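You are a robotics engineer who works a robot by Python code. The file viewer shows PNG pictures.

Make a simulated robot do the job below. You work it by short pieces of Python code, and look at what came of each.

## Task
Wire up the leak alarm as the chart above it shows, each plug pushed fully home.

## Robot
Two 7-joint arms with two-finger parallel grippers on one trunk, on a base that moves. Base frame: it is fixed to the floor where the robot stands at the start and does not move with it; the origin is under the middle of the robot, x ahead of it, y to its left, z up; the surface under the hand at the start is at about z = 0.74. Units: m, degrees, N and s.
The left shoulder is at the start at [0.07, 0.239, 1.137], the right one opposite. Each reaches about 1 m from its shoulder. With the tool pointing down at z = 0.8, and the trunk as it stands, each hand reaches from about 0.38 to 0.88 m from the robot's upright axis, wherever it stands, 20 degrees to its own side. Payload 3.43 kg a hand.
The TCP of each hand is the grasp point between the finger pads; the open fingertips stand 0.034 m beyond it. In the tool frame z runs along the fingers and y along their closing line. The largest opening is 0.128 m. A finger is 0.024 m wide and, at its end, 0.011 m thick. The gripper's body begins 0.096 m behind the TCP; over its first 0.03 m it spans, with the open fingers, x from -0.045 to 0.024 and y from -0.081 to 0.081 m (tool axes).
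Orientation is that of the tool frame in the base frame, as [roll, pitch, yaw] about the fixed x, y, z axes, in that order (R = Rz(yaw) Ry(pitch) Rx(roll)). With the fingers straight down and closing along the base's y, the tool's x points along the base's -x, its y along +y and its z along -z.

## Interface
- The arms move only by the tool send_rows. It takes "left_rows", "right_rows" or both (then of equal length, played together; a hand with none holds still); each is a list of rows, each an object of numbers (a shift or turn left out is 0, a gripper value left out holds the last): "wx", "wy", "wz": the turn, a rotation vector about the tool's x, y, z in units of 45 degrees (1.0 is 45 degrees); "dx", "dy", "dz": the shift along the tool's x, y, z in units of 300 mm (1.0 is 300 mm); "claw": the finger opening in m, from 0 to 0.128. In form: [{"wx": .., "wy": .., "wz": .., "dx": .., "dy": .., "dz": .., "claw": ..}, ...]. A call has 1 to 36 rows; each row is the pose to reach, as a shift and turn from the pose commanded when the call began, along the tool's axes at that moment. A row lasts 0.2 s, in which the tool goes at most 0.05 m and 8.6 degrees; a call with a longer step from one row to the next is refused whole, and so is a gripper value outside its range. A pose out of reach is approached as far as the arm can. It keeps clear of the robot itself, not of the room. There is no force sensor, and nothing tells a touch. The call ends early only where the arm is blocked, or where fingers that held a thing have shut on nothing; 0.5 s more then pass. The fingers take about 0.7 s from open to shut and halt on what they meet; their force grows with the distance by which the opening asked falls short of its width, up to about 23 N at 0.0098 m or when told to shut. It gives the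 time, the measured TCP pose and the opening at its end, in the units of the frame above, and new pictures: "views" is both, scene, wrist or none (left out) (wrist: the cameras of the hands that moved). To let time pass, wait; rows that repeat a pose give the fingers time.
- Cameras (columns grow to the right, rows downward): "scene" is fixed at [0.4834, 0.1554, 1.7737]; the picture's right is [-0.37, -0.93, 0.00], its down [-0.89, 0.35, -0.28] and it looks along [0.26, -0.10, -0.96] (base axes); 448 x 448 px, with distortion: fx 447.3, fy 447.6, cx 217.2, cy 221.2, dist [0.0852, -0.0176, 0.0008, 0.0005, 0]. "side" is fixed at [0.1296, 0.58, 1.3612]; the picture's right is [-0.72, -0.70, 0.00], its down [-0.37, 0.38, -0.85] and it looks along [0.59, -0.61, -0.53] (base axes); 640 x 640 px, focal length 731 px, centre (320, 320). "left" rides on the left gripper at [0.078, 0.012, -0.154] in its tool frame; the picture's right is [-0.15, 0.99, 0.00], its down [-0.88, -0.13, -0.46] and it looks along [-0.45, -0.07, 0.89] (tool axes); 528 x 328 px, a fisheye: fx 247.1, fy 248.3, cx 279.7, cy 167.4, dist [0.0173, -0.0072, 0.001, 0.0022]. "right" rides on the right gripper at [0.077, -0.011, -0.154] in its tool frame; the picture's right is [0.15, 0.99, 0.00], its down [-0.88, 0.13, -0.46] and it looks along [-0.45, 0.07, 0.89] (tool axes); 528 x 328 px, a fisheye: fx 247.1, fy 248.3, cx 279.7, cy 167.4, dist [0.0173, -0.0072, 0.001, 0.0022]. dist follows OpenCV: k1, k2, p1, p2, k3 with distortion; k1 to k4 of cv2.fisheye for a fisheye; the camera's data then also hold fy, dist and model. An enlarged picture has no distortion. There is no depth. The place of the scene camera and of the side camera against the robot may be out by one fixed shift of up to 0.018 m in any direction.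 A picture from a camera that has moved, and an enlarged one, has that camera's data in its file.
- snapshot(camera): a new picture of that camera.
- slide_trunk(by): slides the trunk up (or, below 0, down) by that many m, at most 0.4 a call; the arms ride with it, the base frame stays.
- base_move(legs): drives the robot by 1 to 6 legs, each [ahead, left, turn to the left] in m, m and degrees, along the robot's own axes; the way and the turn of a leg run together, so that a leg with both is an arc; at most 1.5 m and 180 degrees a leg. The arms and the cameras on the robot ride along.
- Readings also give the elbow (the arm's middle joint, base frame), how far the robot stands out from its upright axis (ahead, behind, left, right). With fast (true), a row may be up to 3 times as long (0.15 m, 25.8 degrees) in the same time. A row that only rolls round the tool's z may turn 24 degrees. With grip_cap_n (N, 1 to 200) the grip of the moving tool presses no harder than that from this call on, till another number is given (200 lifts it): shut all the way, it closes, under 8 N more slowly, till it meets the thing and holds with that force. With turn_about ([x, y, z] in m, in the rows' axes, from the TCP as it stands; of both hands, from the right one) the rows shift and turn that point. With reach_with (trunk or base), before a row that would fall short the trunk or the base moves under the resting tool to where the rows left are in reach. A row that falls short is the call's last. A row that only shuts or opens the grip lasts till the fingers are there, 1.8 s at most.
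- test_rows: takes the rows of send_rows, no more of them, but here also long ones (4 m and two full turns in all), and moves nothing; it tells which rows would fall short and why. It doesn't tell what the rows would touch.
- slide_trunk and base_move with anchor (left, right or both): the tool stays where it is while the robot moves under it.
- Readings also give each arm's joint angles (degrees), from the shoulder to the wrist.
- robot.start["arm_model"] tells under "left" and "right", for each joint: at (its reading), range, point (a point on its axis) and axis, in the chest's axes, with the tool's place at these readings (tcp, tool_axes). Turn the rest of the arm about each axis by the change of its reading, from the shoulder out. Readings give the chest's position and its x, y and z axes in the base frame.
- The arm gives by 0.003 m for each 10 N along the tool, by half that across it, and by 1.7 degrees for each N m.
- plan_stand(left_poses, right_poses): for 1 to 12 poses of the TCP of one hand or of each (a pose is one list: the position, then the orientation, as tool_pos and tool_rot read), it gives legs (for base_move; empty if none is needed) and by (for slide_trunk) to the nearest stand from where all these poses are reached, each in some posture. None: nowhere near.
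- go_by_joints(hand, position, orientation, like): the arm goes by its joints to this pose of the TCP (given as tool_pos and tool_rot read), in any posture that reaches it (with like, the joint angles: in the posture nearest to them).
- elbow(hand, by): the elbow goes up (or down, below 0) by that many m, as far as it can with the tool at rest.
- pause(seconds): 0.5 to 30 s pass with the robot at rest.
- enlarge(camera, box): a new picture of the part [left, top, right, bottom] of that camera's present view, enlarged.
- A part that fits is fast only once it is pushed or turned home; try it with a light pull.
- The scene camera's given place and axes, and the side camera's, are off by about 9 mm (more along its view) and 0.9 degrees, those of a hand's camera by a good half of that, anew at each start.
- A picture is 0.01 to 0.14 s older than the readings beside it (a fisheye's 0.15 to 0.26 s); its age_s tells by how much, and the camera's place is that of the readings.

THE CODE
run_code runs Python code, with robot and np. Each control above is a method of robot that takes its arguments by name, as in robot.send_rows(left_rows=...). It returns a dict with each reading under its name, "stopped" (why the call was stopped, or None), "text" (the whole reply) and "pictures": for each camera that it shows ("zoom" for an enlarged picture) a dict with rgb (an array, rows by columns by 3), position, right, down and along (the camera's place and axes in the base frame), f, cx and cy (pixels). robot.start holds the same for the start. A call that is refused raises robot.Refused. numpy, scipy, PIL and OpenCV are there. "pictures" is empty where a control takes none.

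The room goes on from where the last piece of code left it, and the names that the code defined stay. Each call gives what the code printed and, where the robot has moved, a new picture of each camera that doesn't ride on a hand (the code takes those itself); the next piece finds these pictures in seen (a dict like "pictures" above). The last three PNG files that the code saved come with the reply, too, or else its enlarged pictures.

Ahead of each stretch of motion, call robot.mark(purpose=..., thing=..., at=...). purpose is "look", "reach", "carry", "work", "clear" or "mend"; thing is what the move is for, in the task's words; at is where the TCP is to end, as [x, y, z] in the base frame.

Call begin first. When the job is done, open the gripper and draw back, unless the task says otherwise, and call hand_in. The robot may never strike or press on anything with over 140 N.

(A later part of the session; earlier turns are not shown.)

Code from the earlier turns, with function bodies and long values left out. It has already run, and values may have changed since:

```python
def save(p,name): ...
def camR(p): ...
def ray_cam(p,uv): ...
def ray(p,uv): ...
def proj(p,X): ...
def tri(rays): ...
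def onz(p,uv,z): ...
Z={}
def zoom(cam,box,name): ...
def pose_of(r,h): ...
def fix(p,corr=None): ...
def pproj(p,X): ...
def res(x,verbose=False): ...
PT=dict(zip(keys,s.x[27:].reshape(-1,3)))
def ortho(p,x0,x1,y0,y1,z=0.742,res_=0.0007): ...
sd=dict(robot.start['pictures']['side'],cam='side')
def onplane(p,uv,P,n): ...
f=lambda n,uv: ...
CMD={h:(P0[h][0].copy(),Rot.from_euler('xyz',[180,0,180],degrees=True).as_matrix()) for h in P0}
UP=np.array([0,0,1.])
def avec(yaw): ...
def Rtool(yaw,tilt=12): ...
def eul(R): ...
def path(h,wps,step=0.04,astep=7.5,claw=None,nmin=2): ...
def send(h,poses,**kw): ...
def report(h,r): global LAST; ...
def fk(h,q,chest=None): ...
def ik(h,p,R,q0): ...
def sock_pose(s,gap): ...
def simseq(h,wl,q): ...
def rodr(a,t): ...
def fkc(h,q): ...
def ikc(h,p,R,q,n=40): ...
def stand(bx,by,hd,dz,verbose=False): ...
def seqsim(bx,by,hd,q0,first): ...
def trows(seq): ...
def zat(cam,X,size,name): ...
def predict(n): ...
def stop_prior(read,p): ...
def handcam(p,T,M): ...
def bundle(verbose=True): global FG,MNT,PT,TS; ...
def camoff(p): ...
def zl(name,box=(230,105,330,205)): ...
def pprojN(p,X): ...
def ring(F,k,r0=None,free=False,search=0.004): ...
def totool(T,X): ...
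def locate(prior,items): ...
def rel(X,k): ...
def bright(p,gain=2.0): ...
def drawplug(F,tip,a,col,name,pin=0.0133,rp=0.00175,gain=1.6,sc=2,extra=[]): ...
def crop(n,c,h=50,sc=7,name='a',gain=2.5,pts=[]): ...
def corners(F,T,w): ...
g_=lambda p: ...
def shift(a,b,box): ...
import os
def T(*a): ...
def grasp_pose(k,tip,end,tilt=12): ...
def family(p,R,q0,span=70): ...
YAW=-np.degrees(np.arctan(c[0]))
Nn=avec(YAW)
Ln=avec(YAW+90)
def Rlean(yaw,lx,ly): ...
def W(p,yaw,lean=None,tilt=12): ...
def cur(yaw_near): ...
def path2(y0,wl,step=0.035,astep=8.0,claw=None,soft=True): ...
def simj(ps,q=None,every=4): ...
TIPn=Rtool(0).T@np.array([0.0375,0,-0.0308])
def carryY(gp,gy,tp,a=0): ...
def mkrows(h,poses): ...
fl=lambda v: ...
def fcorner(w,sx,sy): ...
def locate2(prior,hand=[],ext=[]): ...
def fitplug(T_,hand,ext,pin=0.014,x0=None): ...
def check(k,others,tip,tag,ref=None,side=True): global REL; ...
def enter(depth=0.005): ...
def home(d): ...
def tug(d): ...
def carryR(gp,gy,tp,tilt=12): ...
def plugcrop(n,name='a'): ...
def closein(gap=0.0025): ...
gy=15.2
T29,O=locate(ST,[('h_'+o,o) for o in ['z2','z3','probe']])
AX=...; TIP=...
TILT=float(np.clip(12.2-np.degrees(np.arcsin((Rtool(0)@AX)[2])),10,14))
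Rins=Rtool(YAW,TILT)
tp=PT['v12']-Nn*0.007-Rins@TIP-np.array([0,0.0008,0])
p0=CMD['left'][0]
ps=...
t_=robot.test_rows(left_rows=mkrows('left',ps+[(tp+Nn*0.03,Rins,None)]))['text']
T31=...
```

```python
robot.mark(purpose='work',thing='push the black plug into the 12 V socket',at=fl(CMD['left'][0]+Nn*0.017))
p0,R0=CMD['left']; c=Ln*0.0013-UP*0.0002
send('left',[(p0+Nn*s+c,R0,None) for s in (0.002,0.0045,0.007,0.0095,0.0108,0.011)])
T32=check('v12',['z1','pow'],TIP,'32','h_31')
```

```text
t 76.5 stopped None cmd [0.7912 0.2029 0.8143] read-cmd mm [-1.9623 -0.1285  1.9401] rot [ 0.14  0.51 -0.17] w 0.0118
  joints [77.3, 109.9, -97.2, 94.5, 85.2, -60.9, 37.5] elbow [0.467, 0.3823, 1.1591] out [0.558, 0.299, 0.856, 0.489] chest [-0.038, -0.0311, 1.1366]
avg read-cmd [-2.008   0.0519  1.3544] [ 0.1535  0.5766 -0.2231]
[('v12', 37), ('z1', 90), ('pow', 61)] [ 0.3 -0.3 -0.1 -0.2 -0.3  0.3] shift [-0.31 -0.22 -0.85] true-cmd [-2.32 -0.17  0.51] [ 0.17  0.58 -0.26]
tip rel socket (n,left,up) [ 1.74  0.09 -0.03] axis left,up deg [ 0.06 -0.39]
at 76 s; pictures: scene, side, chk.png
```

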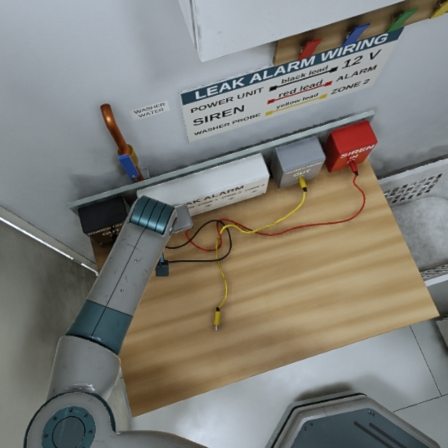

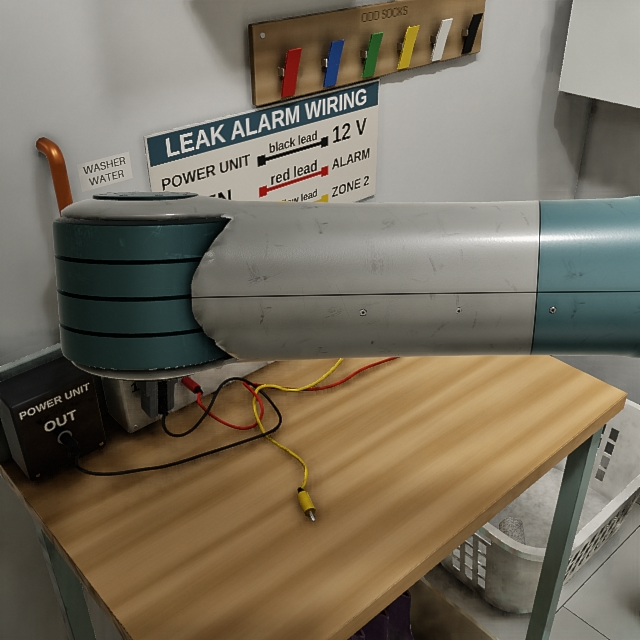

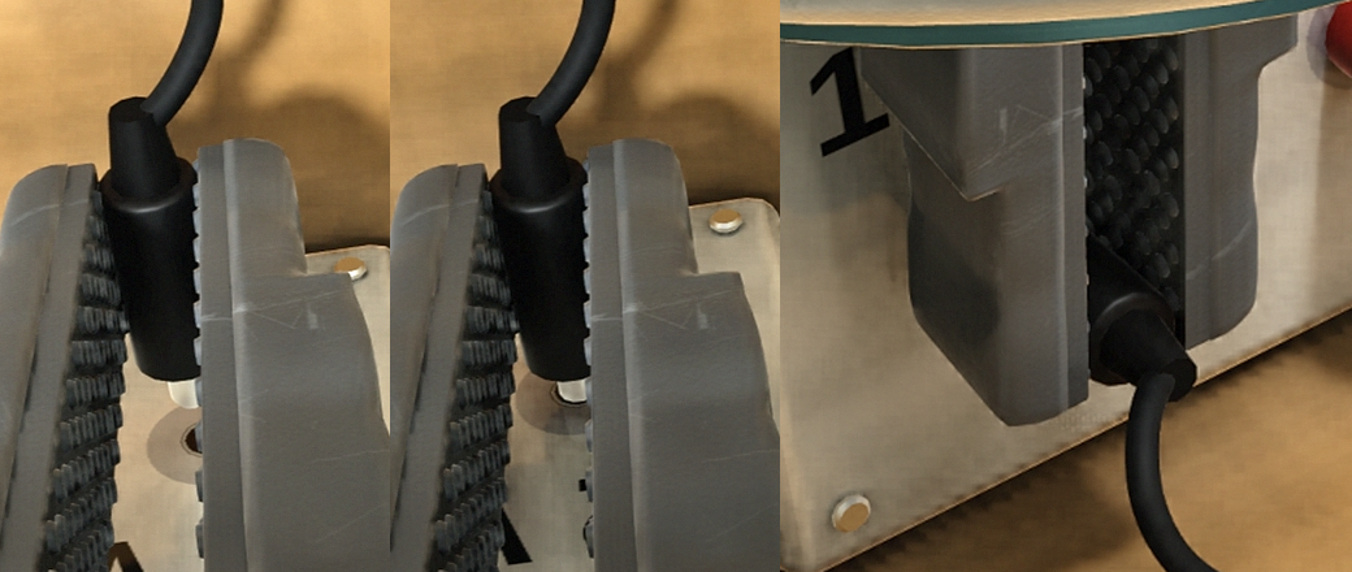

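```python
home(0.012)
T33=check('v12',['z1','pow'],TIP,'33','h_31')
crop('h_33',(240,352),50,6,'a',gain=4)
```

```text
t 77.7 stopped None cmd [0.8031 0.2021 0.8143] read-cmd mm [-6.9315  0.0311  1.9401] rot [ 0.1   1.41 -0.19] w 0.0118
  joints [77.3, 108.5, -96.9, 91.9, 86.8, -61.7, 35.8] elbow [0.4778, 0.3773, 1.156] out [0.557, 0.299, 0.863, 0.489] chest [-0.0397, -0.0302, 1.1363]
avg read-cmd [-7.5337  0.0365  1.3215] [ 0.1959  1.4736 -0.1995]
[('z1', 89), ('pow', 61)] [ 0.1 -0.2 -0.2  0.5] shift [ 0.89  0.05 -0.46] true-cmd [-6.64  0.09  0.86] [ 0.23  1.47 -0.24]
tip rel socket (n,left,up) [ 8.93  0.05 -0.18] axis left,up deg [ 0.08 -1.28]
at 78 s; pictures: scene, side, chk.png, a.png
```

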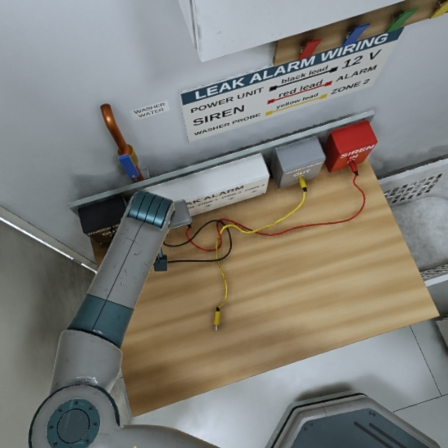

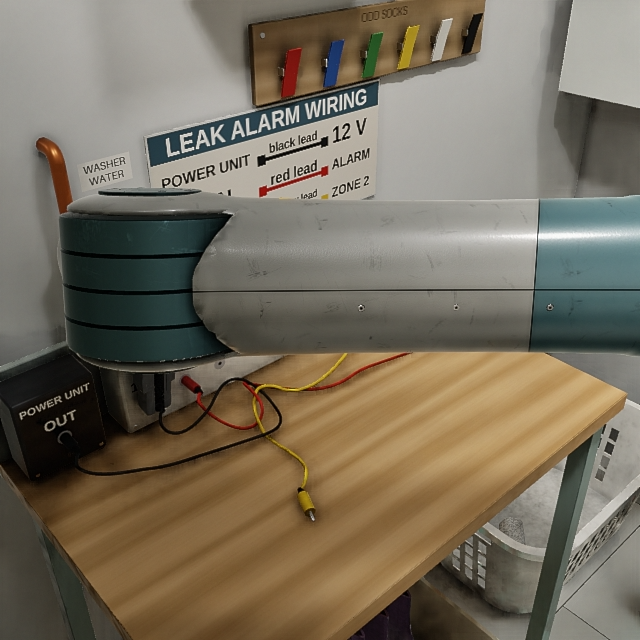

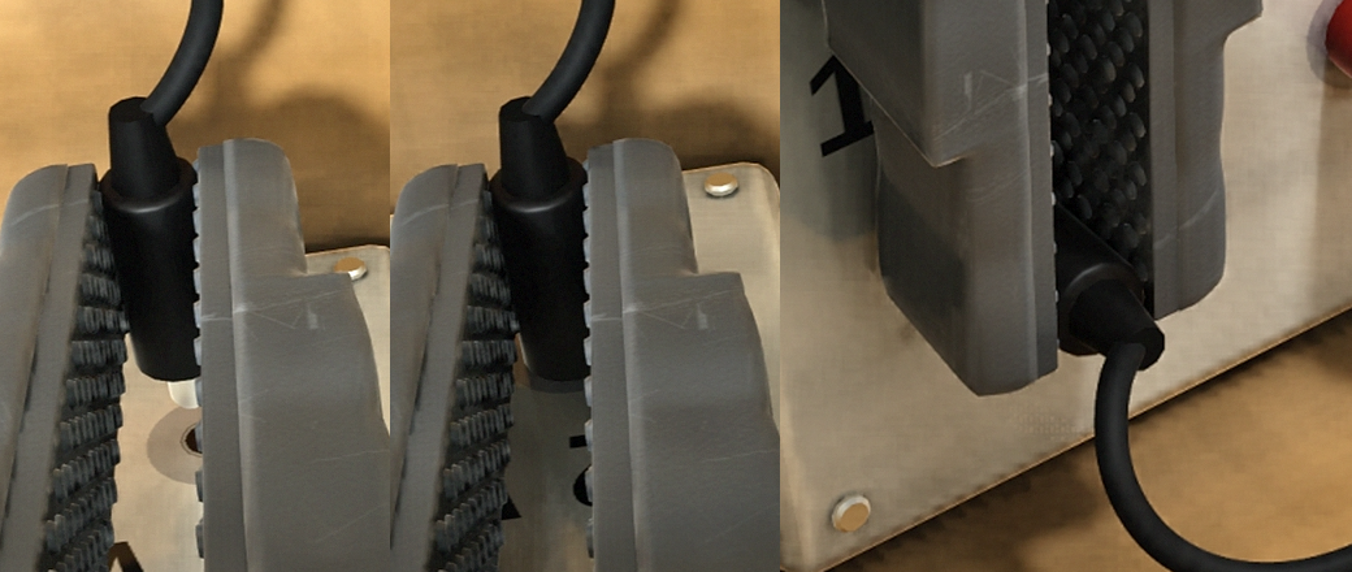

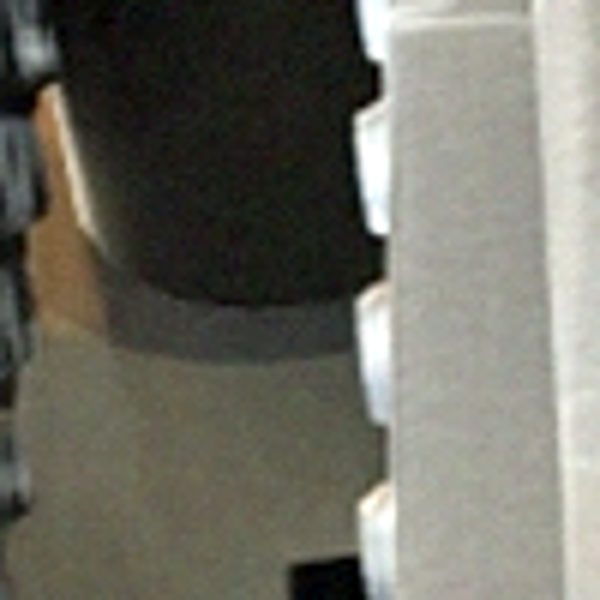

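```python
robot.mark(purpose='work',thing='light pull on the black plug in the 12 V socket',at=fl(CMD['left'][0]-Nn*0.007))
tug(0.0072)
T34=check('v12',['z1','pow'],TIP,'34','h_33',side=False); os.remove('chk.png')
c=onz(fix(sd),(306,503),0.746); zat('side',c,100,'sY'); zat('scene',c,75,'tY')
zoom('scene',[175,185,295,305],'tK')
```

```text
t 78.5 stopped None cmd [0.7959 0.2026 0.8143] read-cmd mm [-0.15   -0.5847  1.4401] rot [ 0.14  0.61 -0.07] w 0.0118
  joints [77.0, 109.2, -96.9, 93.2, 85.7, -60.9, 36.9] elbow [0.475, 0.3775, 1.1593] out [0.558, 0.299, 0.861, 0.488] chest [-0.0374, -0.0316, 1.137]
avg read-cmd [-0.6747 -0.2926  1.2227] [ 0.132   0.6146 -0.1304]
[('z1', 90), ('pow', 65)] [ 0.1 -0.4 -0.2  0.7] shift [ 0.87 -0.07 -0.8 ] true-cmd [ 0.2  -0.36  0.42] [ 0.19  0.61 -0.19]
tip rel socket (n,left,up) [ 9.05  0.12 -0.13] axis left,up deg [ 0.12 -0.42]
at 78 s; pictures: scene, side, sY.png, tY.png, tK.png
```

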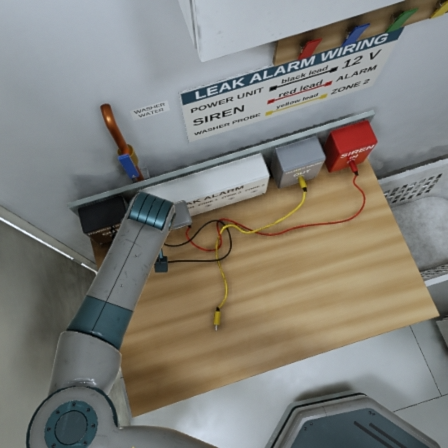

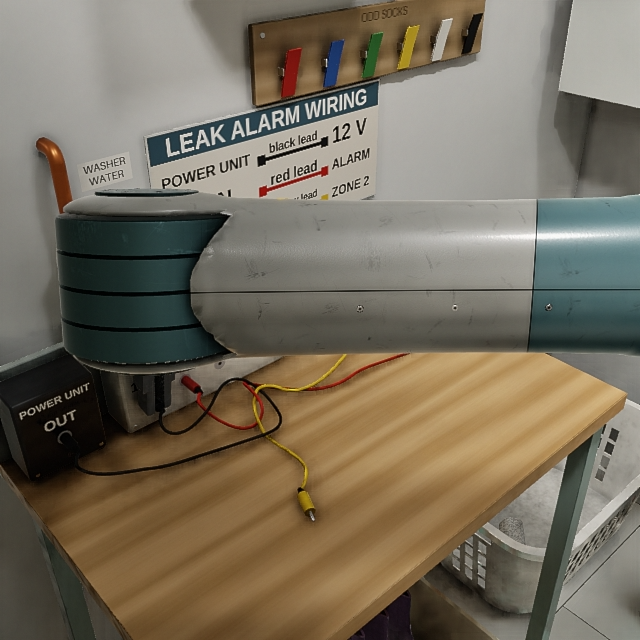

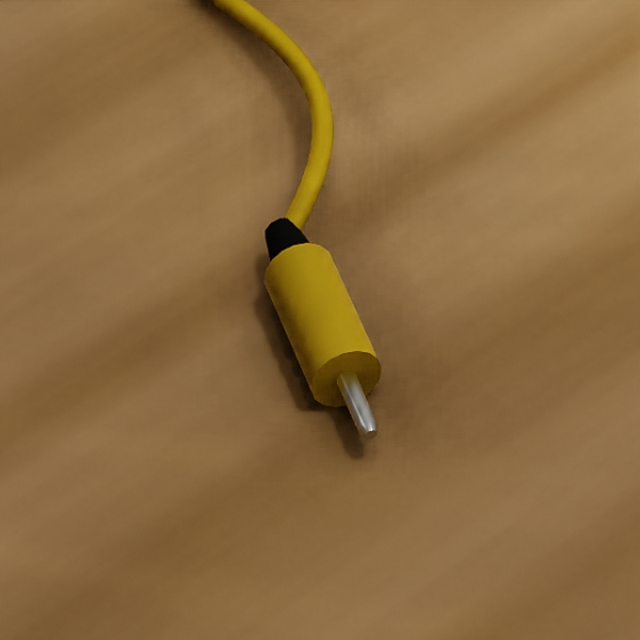

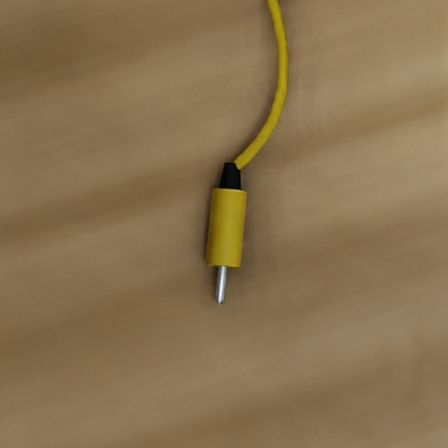

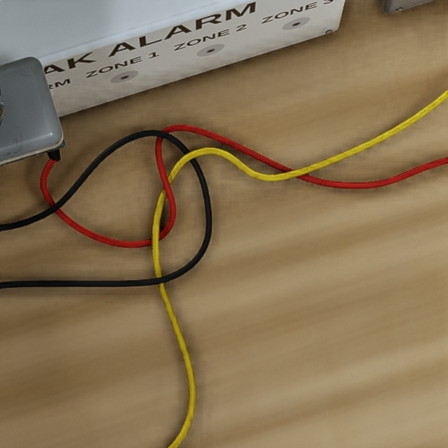

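```python
zoom('side',[200,340,340,480],'sK'); zl('lK',(80,40,240,200))
```

```text
at 78 s; pictures: sK.png, lK.png
```

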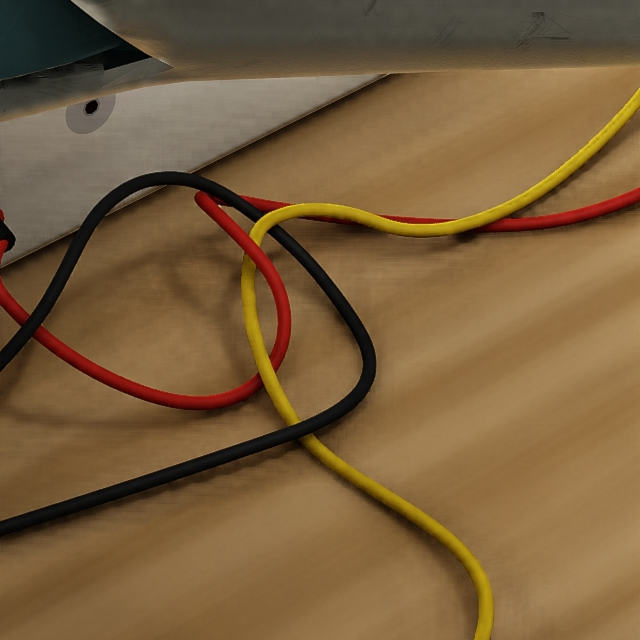

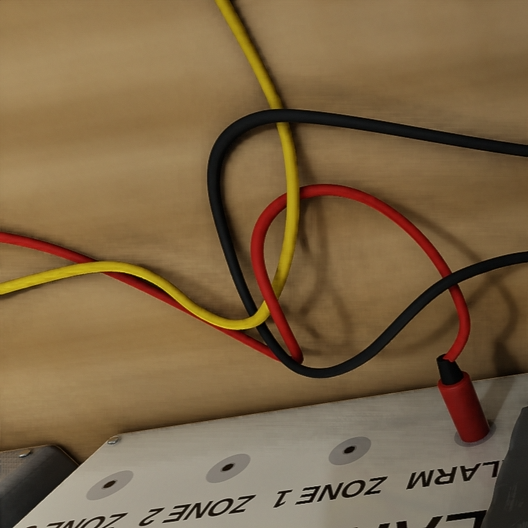

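```python
Yt,e1=T(('sY',(370,431)),('tY',(220.3,302.5))); Yf,e2=T(('sY',(347,378.5)),('tY',(223.5,266))); Ye,e3=T(('sY',(280,229)),('tY',(231.5,163.5))); print(Yt,Yf,Ye,e1,e2,e3)
g=grasp_pose('Y1',Yt,Ye); gp,gy=g[0],g[2]-360; print(gp,gy)
Fk=handcam(Z['lK'],T34,MNT)
for nme,s,t,l in [('yel x blk(pow side)',(301,429),(161,280),(279,117)),('yel x red',(267,376),(156,241),(293,194)),('yel under red',(253,250),(166,186),(272,301)),('yel over blk',(265,222),(191,154),(255,322)),('red x blk',(203,195),(162,133),(297,364))]:
    print(nme,tri([ray(fix(Z['sK']),s),ray(fix(Z['tK']),t),ray(Fk,l)]))
print(T(('sK',(350,213)),('tK',(232,159))),T(('sK',(440,230)),('tK',(272,178))))
```

```text
[0.5464 0.1764 0.7461] [0.5582 0.1703 0.7456] [0.5921 0.1535 0.7462] [0.0001, 0.0001] [0.0, 0.0] [0.0001, 0.0001]
[0.5799 0.1596 0.7765] -206.64858709693635
yel x blk(pow side) (array([0.6928, 0.1137, 0.7443]), [0.0008, 0.0011, 0.0005])
yel x red (array([0.716 , 0.1063, 0.7467]), [0.0005, 0.0005, 0.001])
yel under red (array([0.7431, 0.0882, 0.7676]), [0.0018, 0.0022, 0.0035])
yel over blk (array([0.7574, 0.0674, 0.7576]), [0.0015, 0.0011, 0.0006])
red x blk (array([0.7747, 0.0786, 0.7655]), [0.0006, 0.0004, 0.0009])
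(array([0.7461, 0.0443, 0.7543]), [0.001, 0.001]) (array([0.7271, 0.025 , 0.7472]), [0.0013, 0.0013])
at 78 s; pictures: none, as the robot has not moved
```

```python
p0,R0=CMD['left']
ps=path2(-4,[W(p0-Nn*0.010+UP*0.028,YAW-2,tilt=TILT),W([0.715,0.19,0.872],-62,(6,4)),W([0.625,0.168,0.855],-145,(-4,6)),W(gp+UP*0.03,gy)]); print(len(ps))
q=simj(ps)
def carryZ(gp,gy,tp,tilt=12): return [W(gp+[0.003,-0.012,0.038],gy+14,(-10,5)),W([0.605,0.05,0.845],-145,(-5,4)),W([0.665,-0.005,0.85],-85,(3,2)),W([0.725,0.018,0.832],-30,(10,0)),W(tp-Nn*0.012+UP*0.002,YAW-2,tilt=tilt),W(tp,YAW,tilt=tilt)]
tp=PT['z2']-Nn*0.007-Rtool(YAW)@TIPn
keep=CMD['left']; CMD['left']=(gp,g[1]); ps2=path2(gy,carryZ(gp,gy,tp)); CMD['left']=keep; print(len(ps2)); simj([(gp,g[1],None)]+ps2,q)
t_=robot.test_rows(left_rows=mkrows('left',ps[1::2]+[(gp,g[1],None)]+ps2[1::2]+[(tp+Nn*0.03,Rtool(YAW),None)]))['text']; print(t_)
if t_.startswith('every'):
    robot.mark(purpose='clear',thing='black plug in the 12 V socket',at=fl(p0))
    send('left',[(p0,R0,0.028)])
    robot.mark(purpose='reach',thing='second plug of the yellow lead',at=fl(gp))
    r=send('left',ps)
    p=zl('l35',(220,70,340,190)); ST=camoff(p)
    zat('side',gp-[0,0,0.012],100,'s35')
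    Fh=handcam(p,ST,MNT); print(pproj(Fh,Yt),pproj(Fh,Ye))
```

```text
29
0 [0.7909 0.2031 0.8308] [ 77. 110. -95.  94.  85. -62.  37.] [0.4682 0.3829 1.1605] 0.113
4 [0.7439 0.1972 0.8673] [ 75. 114. -89. 103.  85. -71.  12.] [0.4483 0.3971 1.175 ] 0.13
8 [0.7104 0.189  0.8719] [ 73. 114. -86. 108.  86. -76. -15.] [0.4471 0.3971 1.1823] 0.138
12 [0.6737 0.18   0.8683] [ 71. 115. -86. 113.  88. -79. -43.] [0.444  0.3986 1.1873] 0.142
16 [0.64   0.1714 0.8602] [ 70. 115. -87. 116.  89. -80. -72.] [0.4435 0.3986 1.1897] 0.145
20 [0.6122 0.1654 0.8476] [  70.  115.  -89.  119.   91.  -79. -102.] [0.4446 0.3978 1.1896] 0.145
24 [0.5891 0.161  0.8215] [  69.  114.  -93.  120.   92.  -77. -132.] [0.4504 0.3941 1.186 ] 0.141
28 [0.5799 0.1596 0.8065] [  69.  113.  -95.  120.   92.  -75. -147.] [0.4546 0.3914 1.1833] 0.138
29
0 [0.5799 0.1596 0.7765] [  69.  111. -100.  118.   90.  -70. -146.] [0.4656 0.3834 1.1773] 0.13
4 [0.5873 0.1251 0.8278] [  70.  111.  -91.  121.   92.  -78. -115.] [0.4676 0.3817 1.1777] 0.143
8 [0.6027 0.0554 0.8443] [ 72. 103. -86. 122.  90. -82. -75.] [0.5083 0.3453 1.1603] 0.148
12 [0.6287 0.016  0.8484] [ 73.  98. -84. 120.  87. -83. -40.] [0.5321 0.3184 1.1491] 0.148
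16 [ 0.6627 -0.0049  0.85  ] [ 73.  95. -84. 117.  84. -82. -10.] [0.5445 0.3021 1.1431] 0.147
20 [0.6958 0.0031 0.8437] [ 73.  96. -85. 114.  80. -78.  18.] [0.5419 0.3058 1.1439] 0.141
24 [0.7291 0.0212 0.8299] [ 72.  97. -87. 110.  77. -72.  46.] [0.5361 0.3133 1.1456] 0.131
28 [0.762  0.0361 0.8152] [ 72.  97. -89. 104.  77. -67.  62.] [0.5375 0.3117 1.1438] 0.123
29 [0.7634 0.0359 0.815 ] [ 72.  97. -89. 104.  77. -67.  62.] [0.538  0.3109 1.1435] 0.123
every row is in reach
t 79.2 stopped None cmd [0.7959 0.2026 0.8143] read-cmd mm [-1.05    0.4153  0.5401] rot [-0.07  0.32 -0.21] w 0.0277
  joints [77.1, 109.4, -97.0, 93.5, 85.4, -60.3, 37.1] elbow [0.4698, 0.3827, 1.158] out [0.558, 0.299, 0.861, 0.488] chest [-0.037, -0.0316, 1.137]
t 85.4 stopped None cmd [0.5799 0.1596 0.8065] read-cmd mm [-0.0069  0.2198  0.4156] rot [ 0.    0.22 -0.13] w 0.0277
  joints [70.5, 113.7, -95.7, 120.4, 91.7, -75.6, -146.8] elbow [0.4526, 0.395, 1.1811] out [0.558, 0.299, 0.718, 0.488] chest [-0.0373, -0.0317, 1.1373]
avg read-cmd [-0.3464 -0.4456  0.3894] [ 0.0021  0.1048 -0.0783]
[246.4665 395.8779] [210.878  212.0179]
at 85 s; pictures: scene, side, l35.png, s35.png
```

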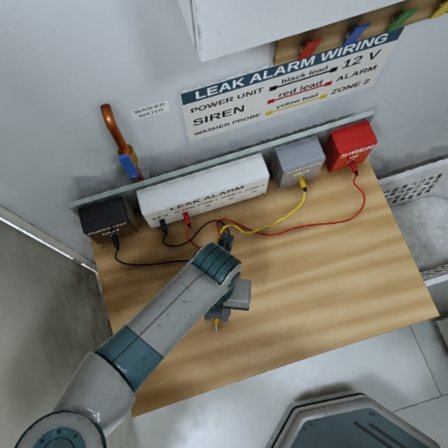

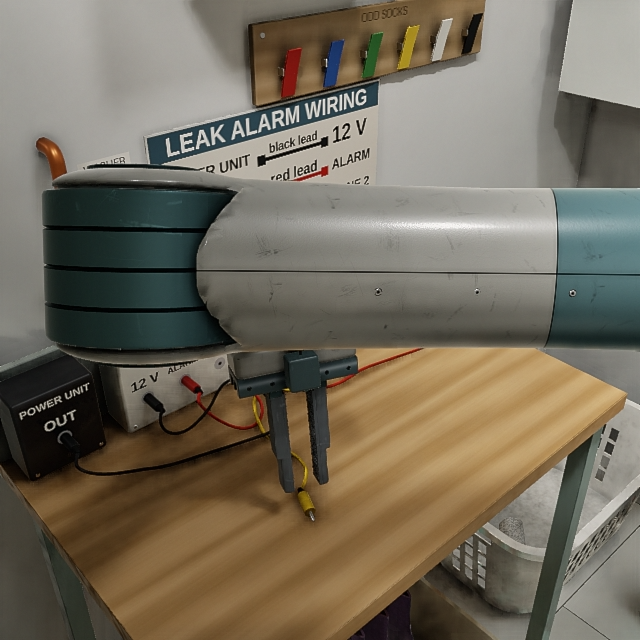

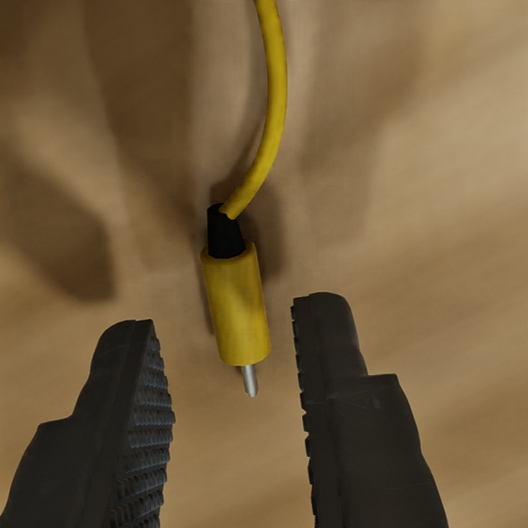

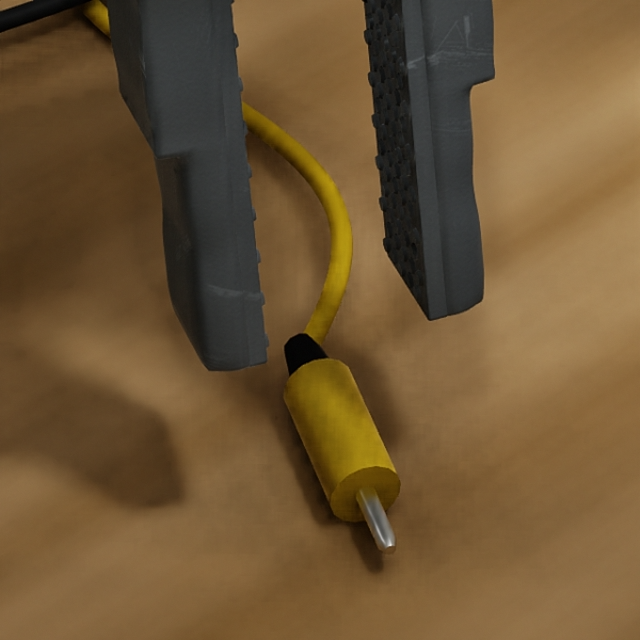

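```python
T35=locate2(ST,[('l35',Yt,(253,396.5))],[('s35',fcorner(.0277,-1,1),(429,321)),('s35',fcorner(.0277,-1,-1),(267,361))])
tp=gp-(T35[0]-CMD['left'][0])*0.7
r=send('left',[(tp+UP*h,g[1],None) for h in (0.02,0.009,0.002,0)]+[(tp,g[1],0.0)])
p=zl('l36'); ST=camoff(p)
zat('side',gp-[0,0,0.022],100,'s36'); plugcrop('l36')
```

```text
[-1.1  0.   0.  -0.5 -0.4  0.8] true-cmd [0.75 0.16 0.99]
t 87.3 stopped None cmd [0.5794 0.1595 0.7758] read-cmd mm [-1.2789  0.6299  1.5111] rot [ 0.   -0.   -0.05] w 0.0118
  joints [69.0, 111.6, -99.7, 118.9, 89.8, -70.6, -146.3] elbow [0.4618, 0.3851, 1.1773] out [0.558, 0.299, 0.722, 0.488] chest [-0.0374, -0.0318, 1.1373]
avg read-cmd [-0.355   0.3521  0.7203] [ 0.0176  0.0766 -0.0398]
at 87 s; pictures: scene, side, l36.png, s36.png, a.png
```

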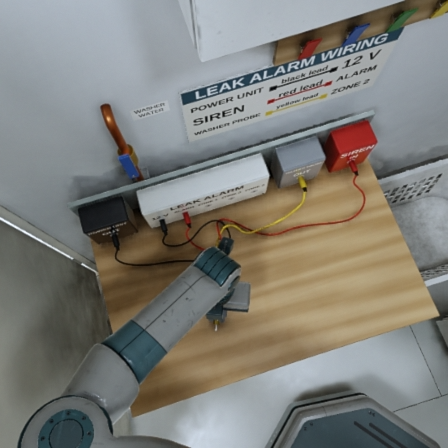

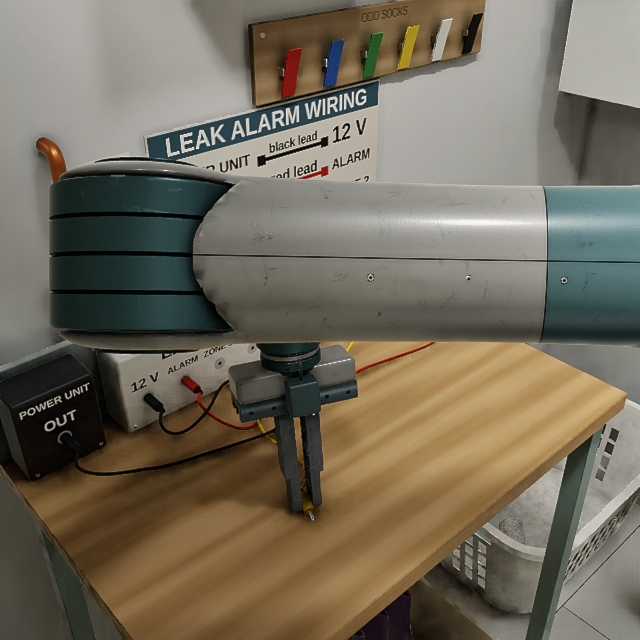

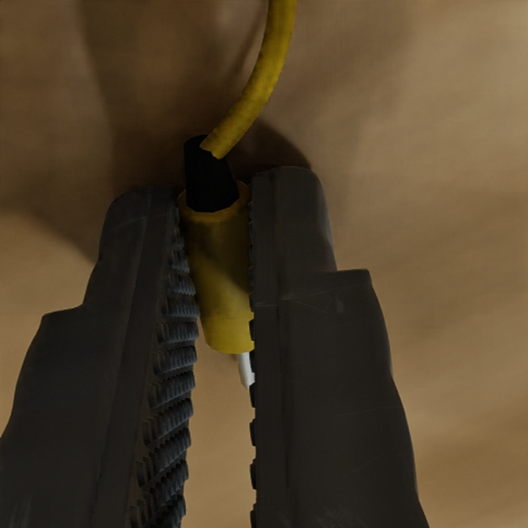

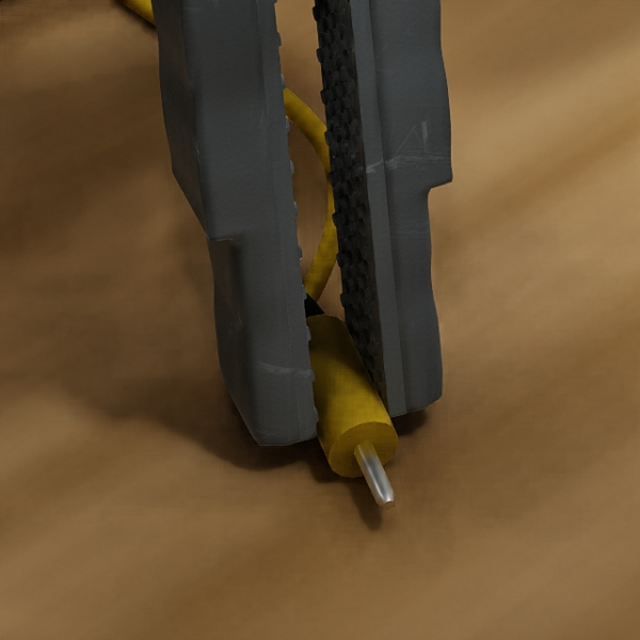

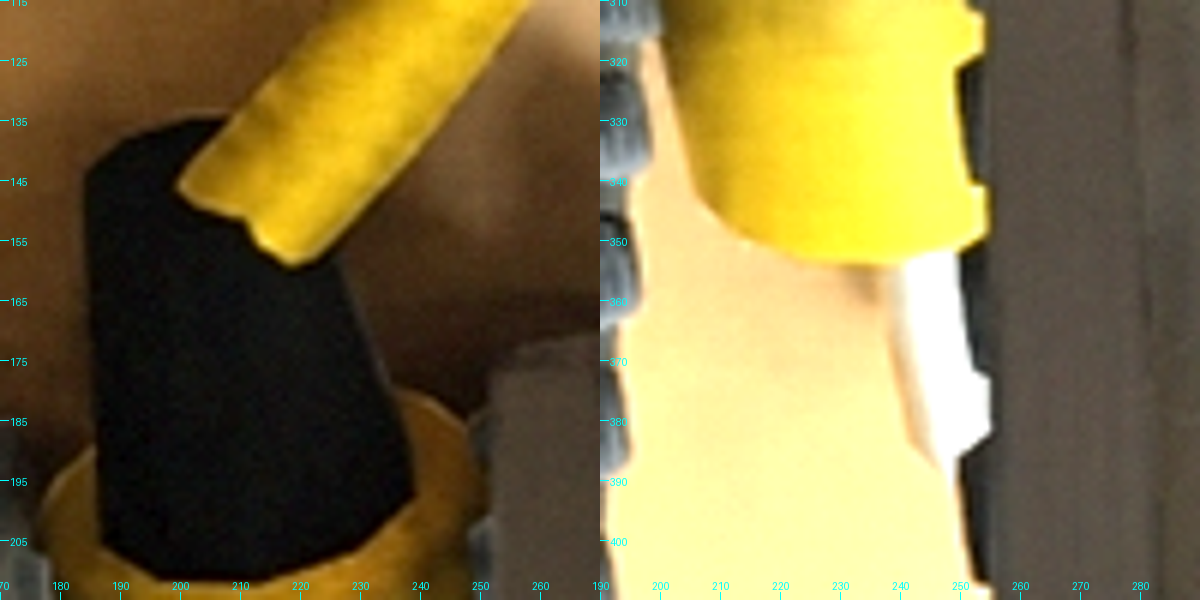

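```python
Yt2=onz(fix(Z['s36']),(387.6,504),0.746)
T36=locate2(ST,[('l36',Yt2,(251,390))],[('s36',fcorner(.0118,-1,1),(391,418)),('s36',fcorner(.0118,-1,-1),(317,436))])
TIP,AX=fitplug(T36,[('l36','fronttop',353.7),('l36',0.052,(203.5,144))],[('s36',0,(388,504.4)),('s36',0.014,(363.5,450))])
TILT=float(np.clip(12.3-np.degrees(np.arcsin((Rtool(0)@AX)[2])),10,14)); Rins=Rtool(YAW,TILT); print(TILT)
tp=PT['z2']-Nn*0.007-Rins@TIP
ps=path2(gy,carryZ(CMD['left'][0],gy,tp,TILT)); ps.append((ps[-1][0]+Nn*0.0003,ps[-1][1],None)); print(len(ps))
t_=robot.test_rows(left_rows=mkrows('left',ps+[(tp+Nn*0.03,Rins,None)]))['text']; print(t_)
if t_.startswith('every'):
    robot.mark(purpose='carry',thing='plug of the yellow lead to the ZONE 2 socket',at=fl(tp))
    r=send('left',ps)
    T37=check('z2',['z1','z3'],TIP,'37','l36')
    zl('l37',(150,60,400,280))
    drawplug(fix(Z['s_37']),T37[0]+T37[1]@TIP,T37[1]@AX,'cyan','c',pin=0.014,gain=2,extra=[PT['z2']]+[T37[0]+T37[1]@fcorner(.0118,1,s) for s in(1,-1)])
```

```text
[-0.8 -0.3 -0.4 -0.4 -0.2  0.6] true-cmd [0.59 0.32 0.49]
res [ 0.5 -0.5 -0.6  1.   1.1 -0.1 -1.1 -0.4 -0.7 -0.3] tip [-0.0309 -0.0001  0.0377] pitch up 0.82 tip world [0.546  0.177  0.7459] mid z 0.7454917557463945
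11.476625989525772
30
every row is in reach
t 93.6 stopped None cmd [0.7634 0.0361 0.8149] read-cmd mm [-1.1867  1.9364 -0.3284] rot [-0.11 -0.22 -0.21] w 0.0118
  joints [70.4, 97.3, -87.0, 104.8, 77.4, -67.4, 62.0] elbow [0.5373, 0.3139, 1.1451] out [0.558, 0.299, 0.74, 0.488] chest [-0.0369, -0.0321, 1.1368]
avg read-cmd [-0.7548  1.0148 -0.0533] [-0.0593 -0.1796 -0.1612]
[('z2', 45), ('z1', 90), ('z3', 68)] [ 0.2  0.1 -0.2  0.1  0.3 -0.1] shift [ 0.7  -0.34 -0.22] true-cmd [-0.05  0.67 -0.27] [-0.06 -0.18 -0.17]
tip rel socket (n,left,up) [-6.7   0.53 -0.15] axis left,up deg [-0.37  0.49]
at 94 s; pictures: scene, side, chk.png, l37.png, c.png
```

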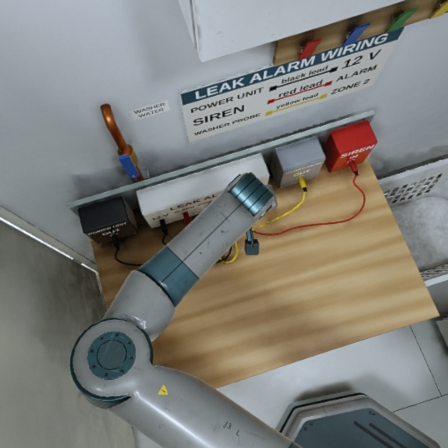

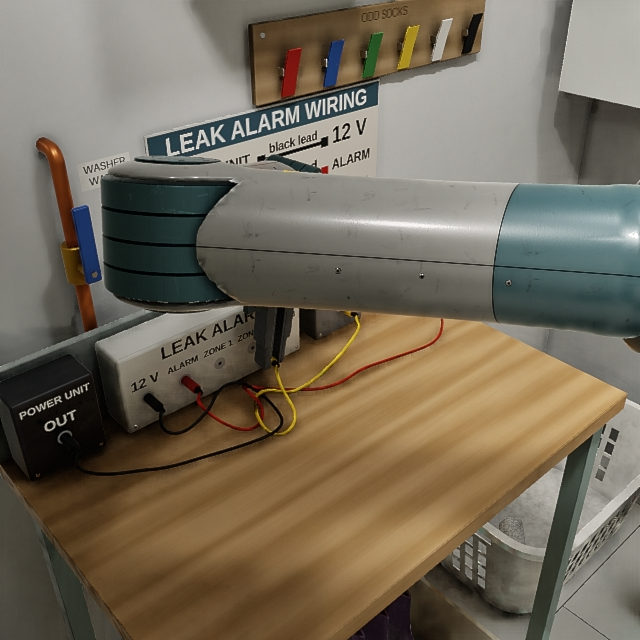

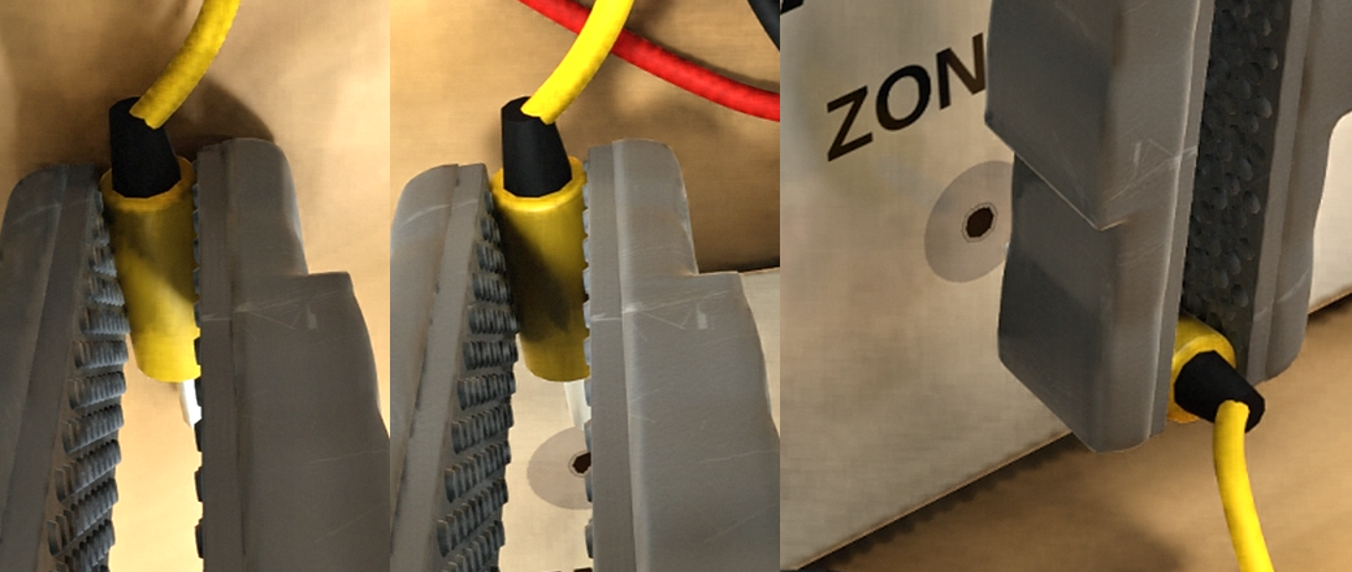

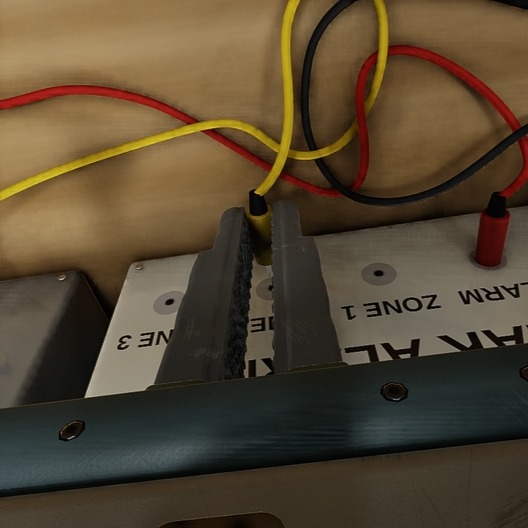

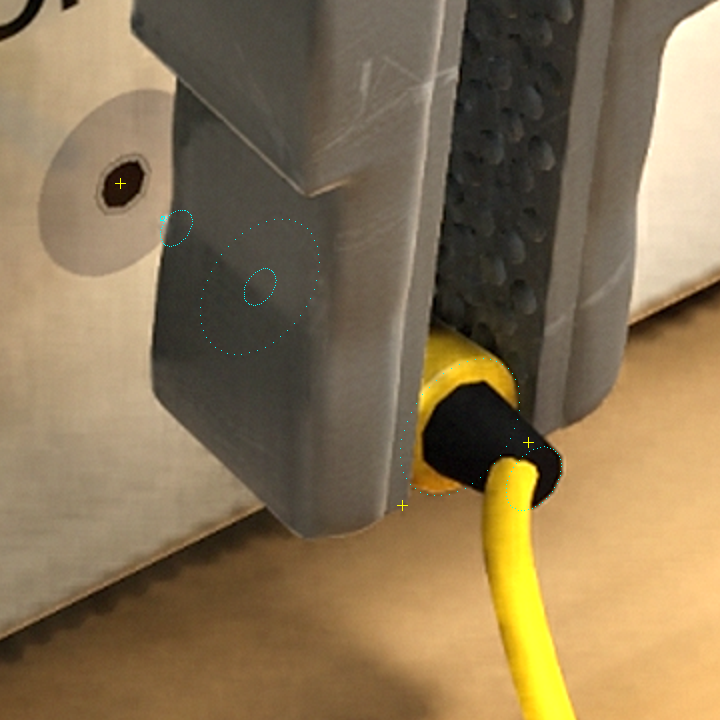

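```python
robot.mark(purpose='work',thing='push the yellow plug into the ZONE 2 socket',at=fl(CMD['left'][0]+Nn*0.021))
enter()
T38=check('z2',['z1','z3'],TIP,'38','h_37')
```

```text
t 95.0 stopped None cmd [0.775  0.0347 0.8151] read-cmd mm [-1.2186  1.4031  0.9216] rot [-0.08  0.18 -0.11] w 0.0118
  joints [70.4, 96.2, -86.5, 102.2, 78.4, -68.0, 60.3] elbow [0.5397, 0.3068, 1.1435] out [0.558, 0.299, 0.748, 0.488] chest [-0.0375, -0.032, 1.1368]
avg read-cmd [-1.0821  0.5959  0.3768] [ 0.0462  0.2032 -0.1187]
[('z2', 40), ('z1', 89), ('z3', 90)] [ 0.2  0.  -0.1  0.2 -0.  -0.2] shift [ 0.06  0.07 -0.16] true-cmd [-1.03  0.67  0.22] [ 0.07  0.2  -0.14]
tip rel socket (n,left,up) [ 3.82 -0.01  0.23] axis left,up deg [-0.35  0.09]
at 95 s; pictures: scene, side, chk.png
```

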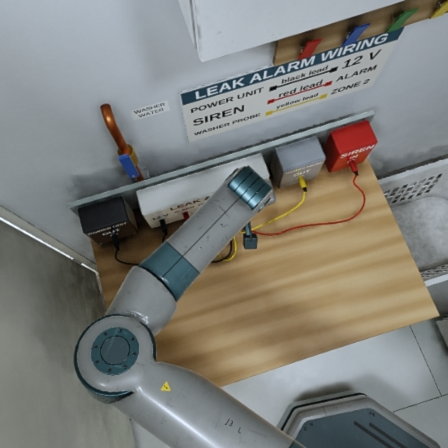

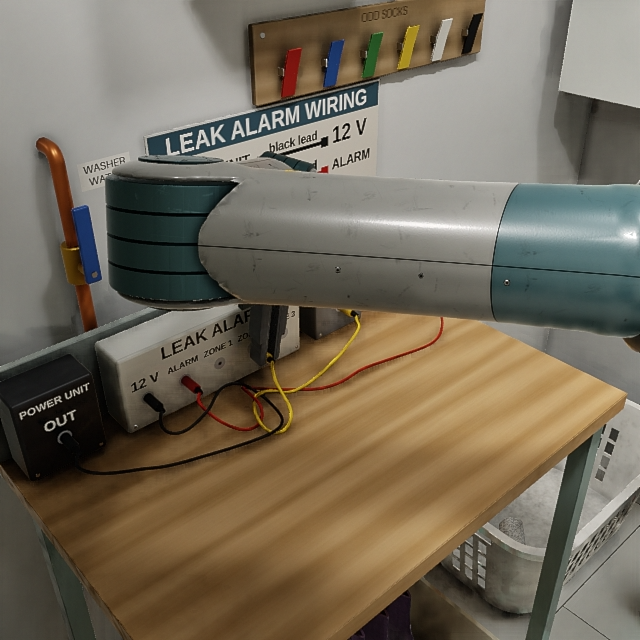

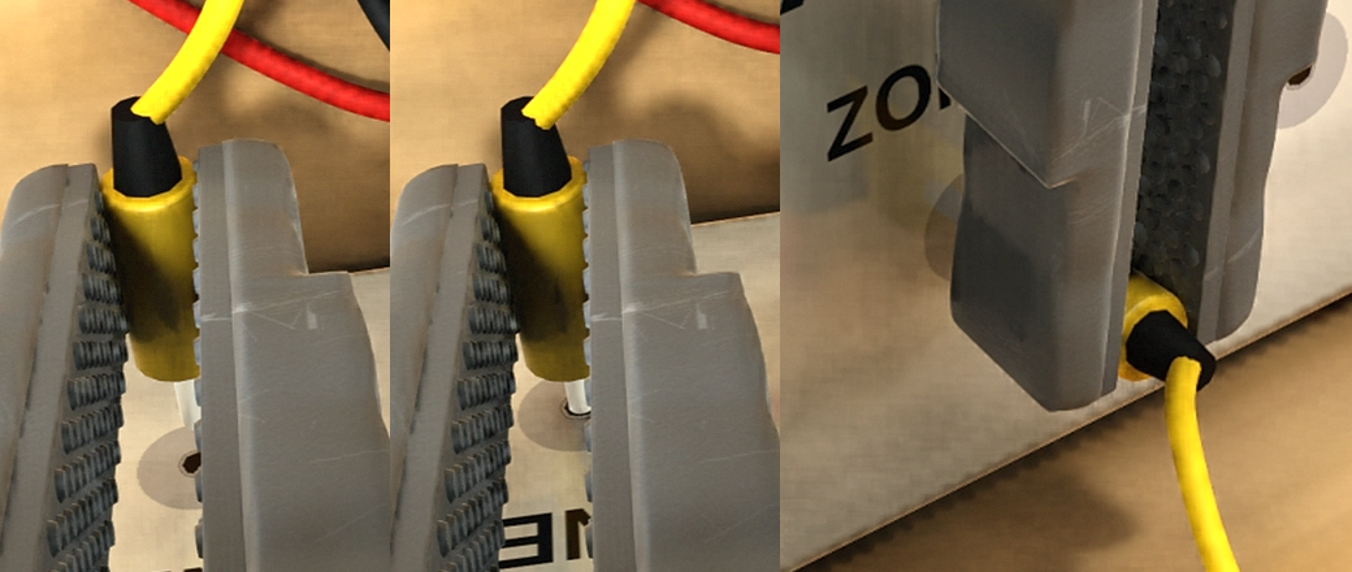

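```python
home(0.0152)
T39=check('z2',['z1','z3'],TIP,'39','h_37',side=False); os.remove('chk.png'); crop('h_39',(240,355),50,5,'a',gain=3.5)
if REL[0]>13.7:
    robot.mark(purpose='work',thing='light pull on the yellow plug in the ZONE 2 socket',at=fl(CMD['left'][0]-Nn*0.007))
    tug(0.007)
    T40=check('z2',['z1','z3'],TIP,'40','h_39',side=False); crop('h_40',(240,355),50,5,'b',gain=3.5)
```

```text
t 96.3 stopped None cmd [0.7902 0.0336 0.8151] read-cmd mm [-6.2796  0.8919  1.1216] rot [ 0.17  0.97 -0.17] w 0.0118
  joints [70.4, 95.0, -86.1, 99.0, 79.9, -68.4, 57.8] elbow [0.5443, 0.3009, 1.141] out [0.557, 0.299, 0.757, 0.49] chest [-0.0395, -0.0306, 1.136]
avg read-cmd [-6.106   0.7294  0.4612] [ 0.1987  0.9633 -0.1605]
[('z1', 90), ('z3', 90)] [-0.1 -0.1  0.1  0.2] shift [0.54 0.15 0.03] true-cmd [-5.56  0.88  0.49] [ 0.18  0.96 -0.14]
tip rel socket (n,left,up) [14.06 -0.08  0.  ] axis left,up deg [-0.34 -0.67]
t 97.2 stopped None cmd [0.7832 0.0341 0.8151] read-cmd mm [0.3024 0.4905 0.6216] rot [ 0.01  0.18 -0.19] w 0.0118
  joints [70.2, 95.5, -86.0, 100.3, 78.8, -67.9, 59.0] elbow [0.5429, 0.3059, 1.1436] out [0.558, 0.299, 0.756, 0.488] chest [-0.0364, -0.0317, 1.1361]
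avg read-cmd [0.3635 0.6571 0.3066] [ 0.0058  0.1781 -0.1494]
[('z1', 90), ('z3', 90)] [-0.1  0.3  0.1 -0.2] shift [ 0.64 -0.19 -0.18] true-cmd [1.   0.47 0.12] [ 0.03  0.17 -0.18]
tip rel socket (n,left,up) [14.07 -0.1   0.16] axis left,up deg [-0.38  0.12]
at 97 s; pictures: scene, side, a.png, chk.png, b.png
```

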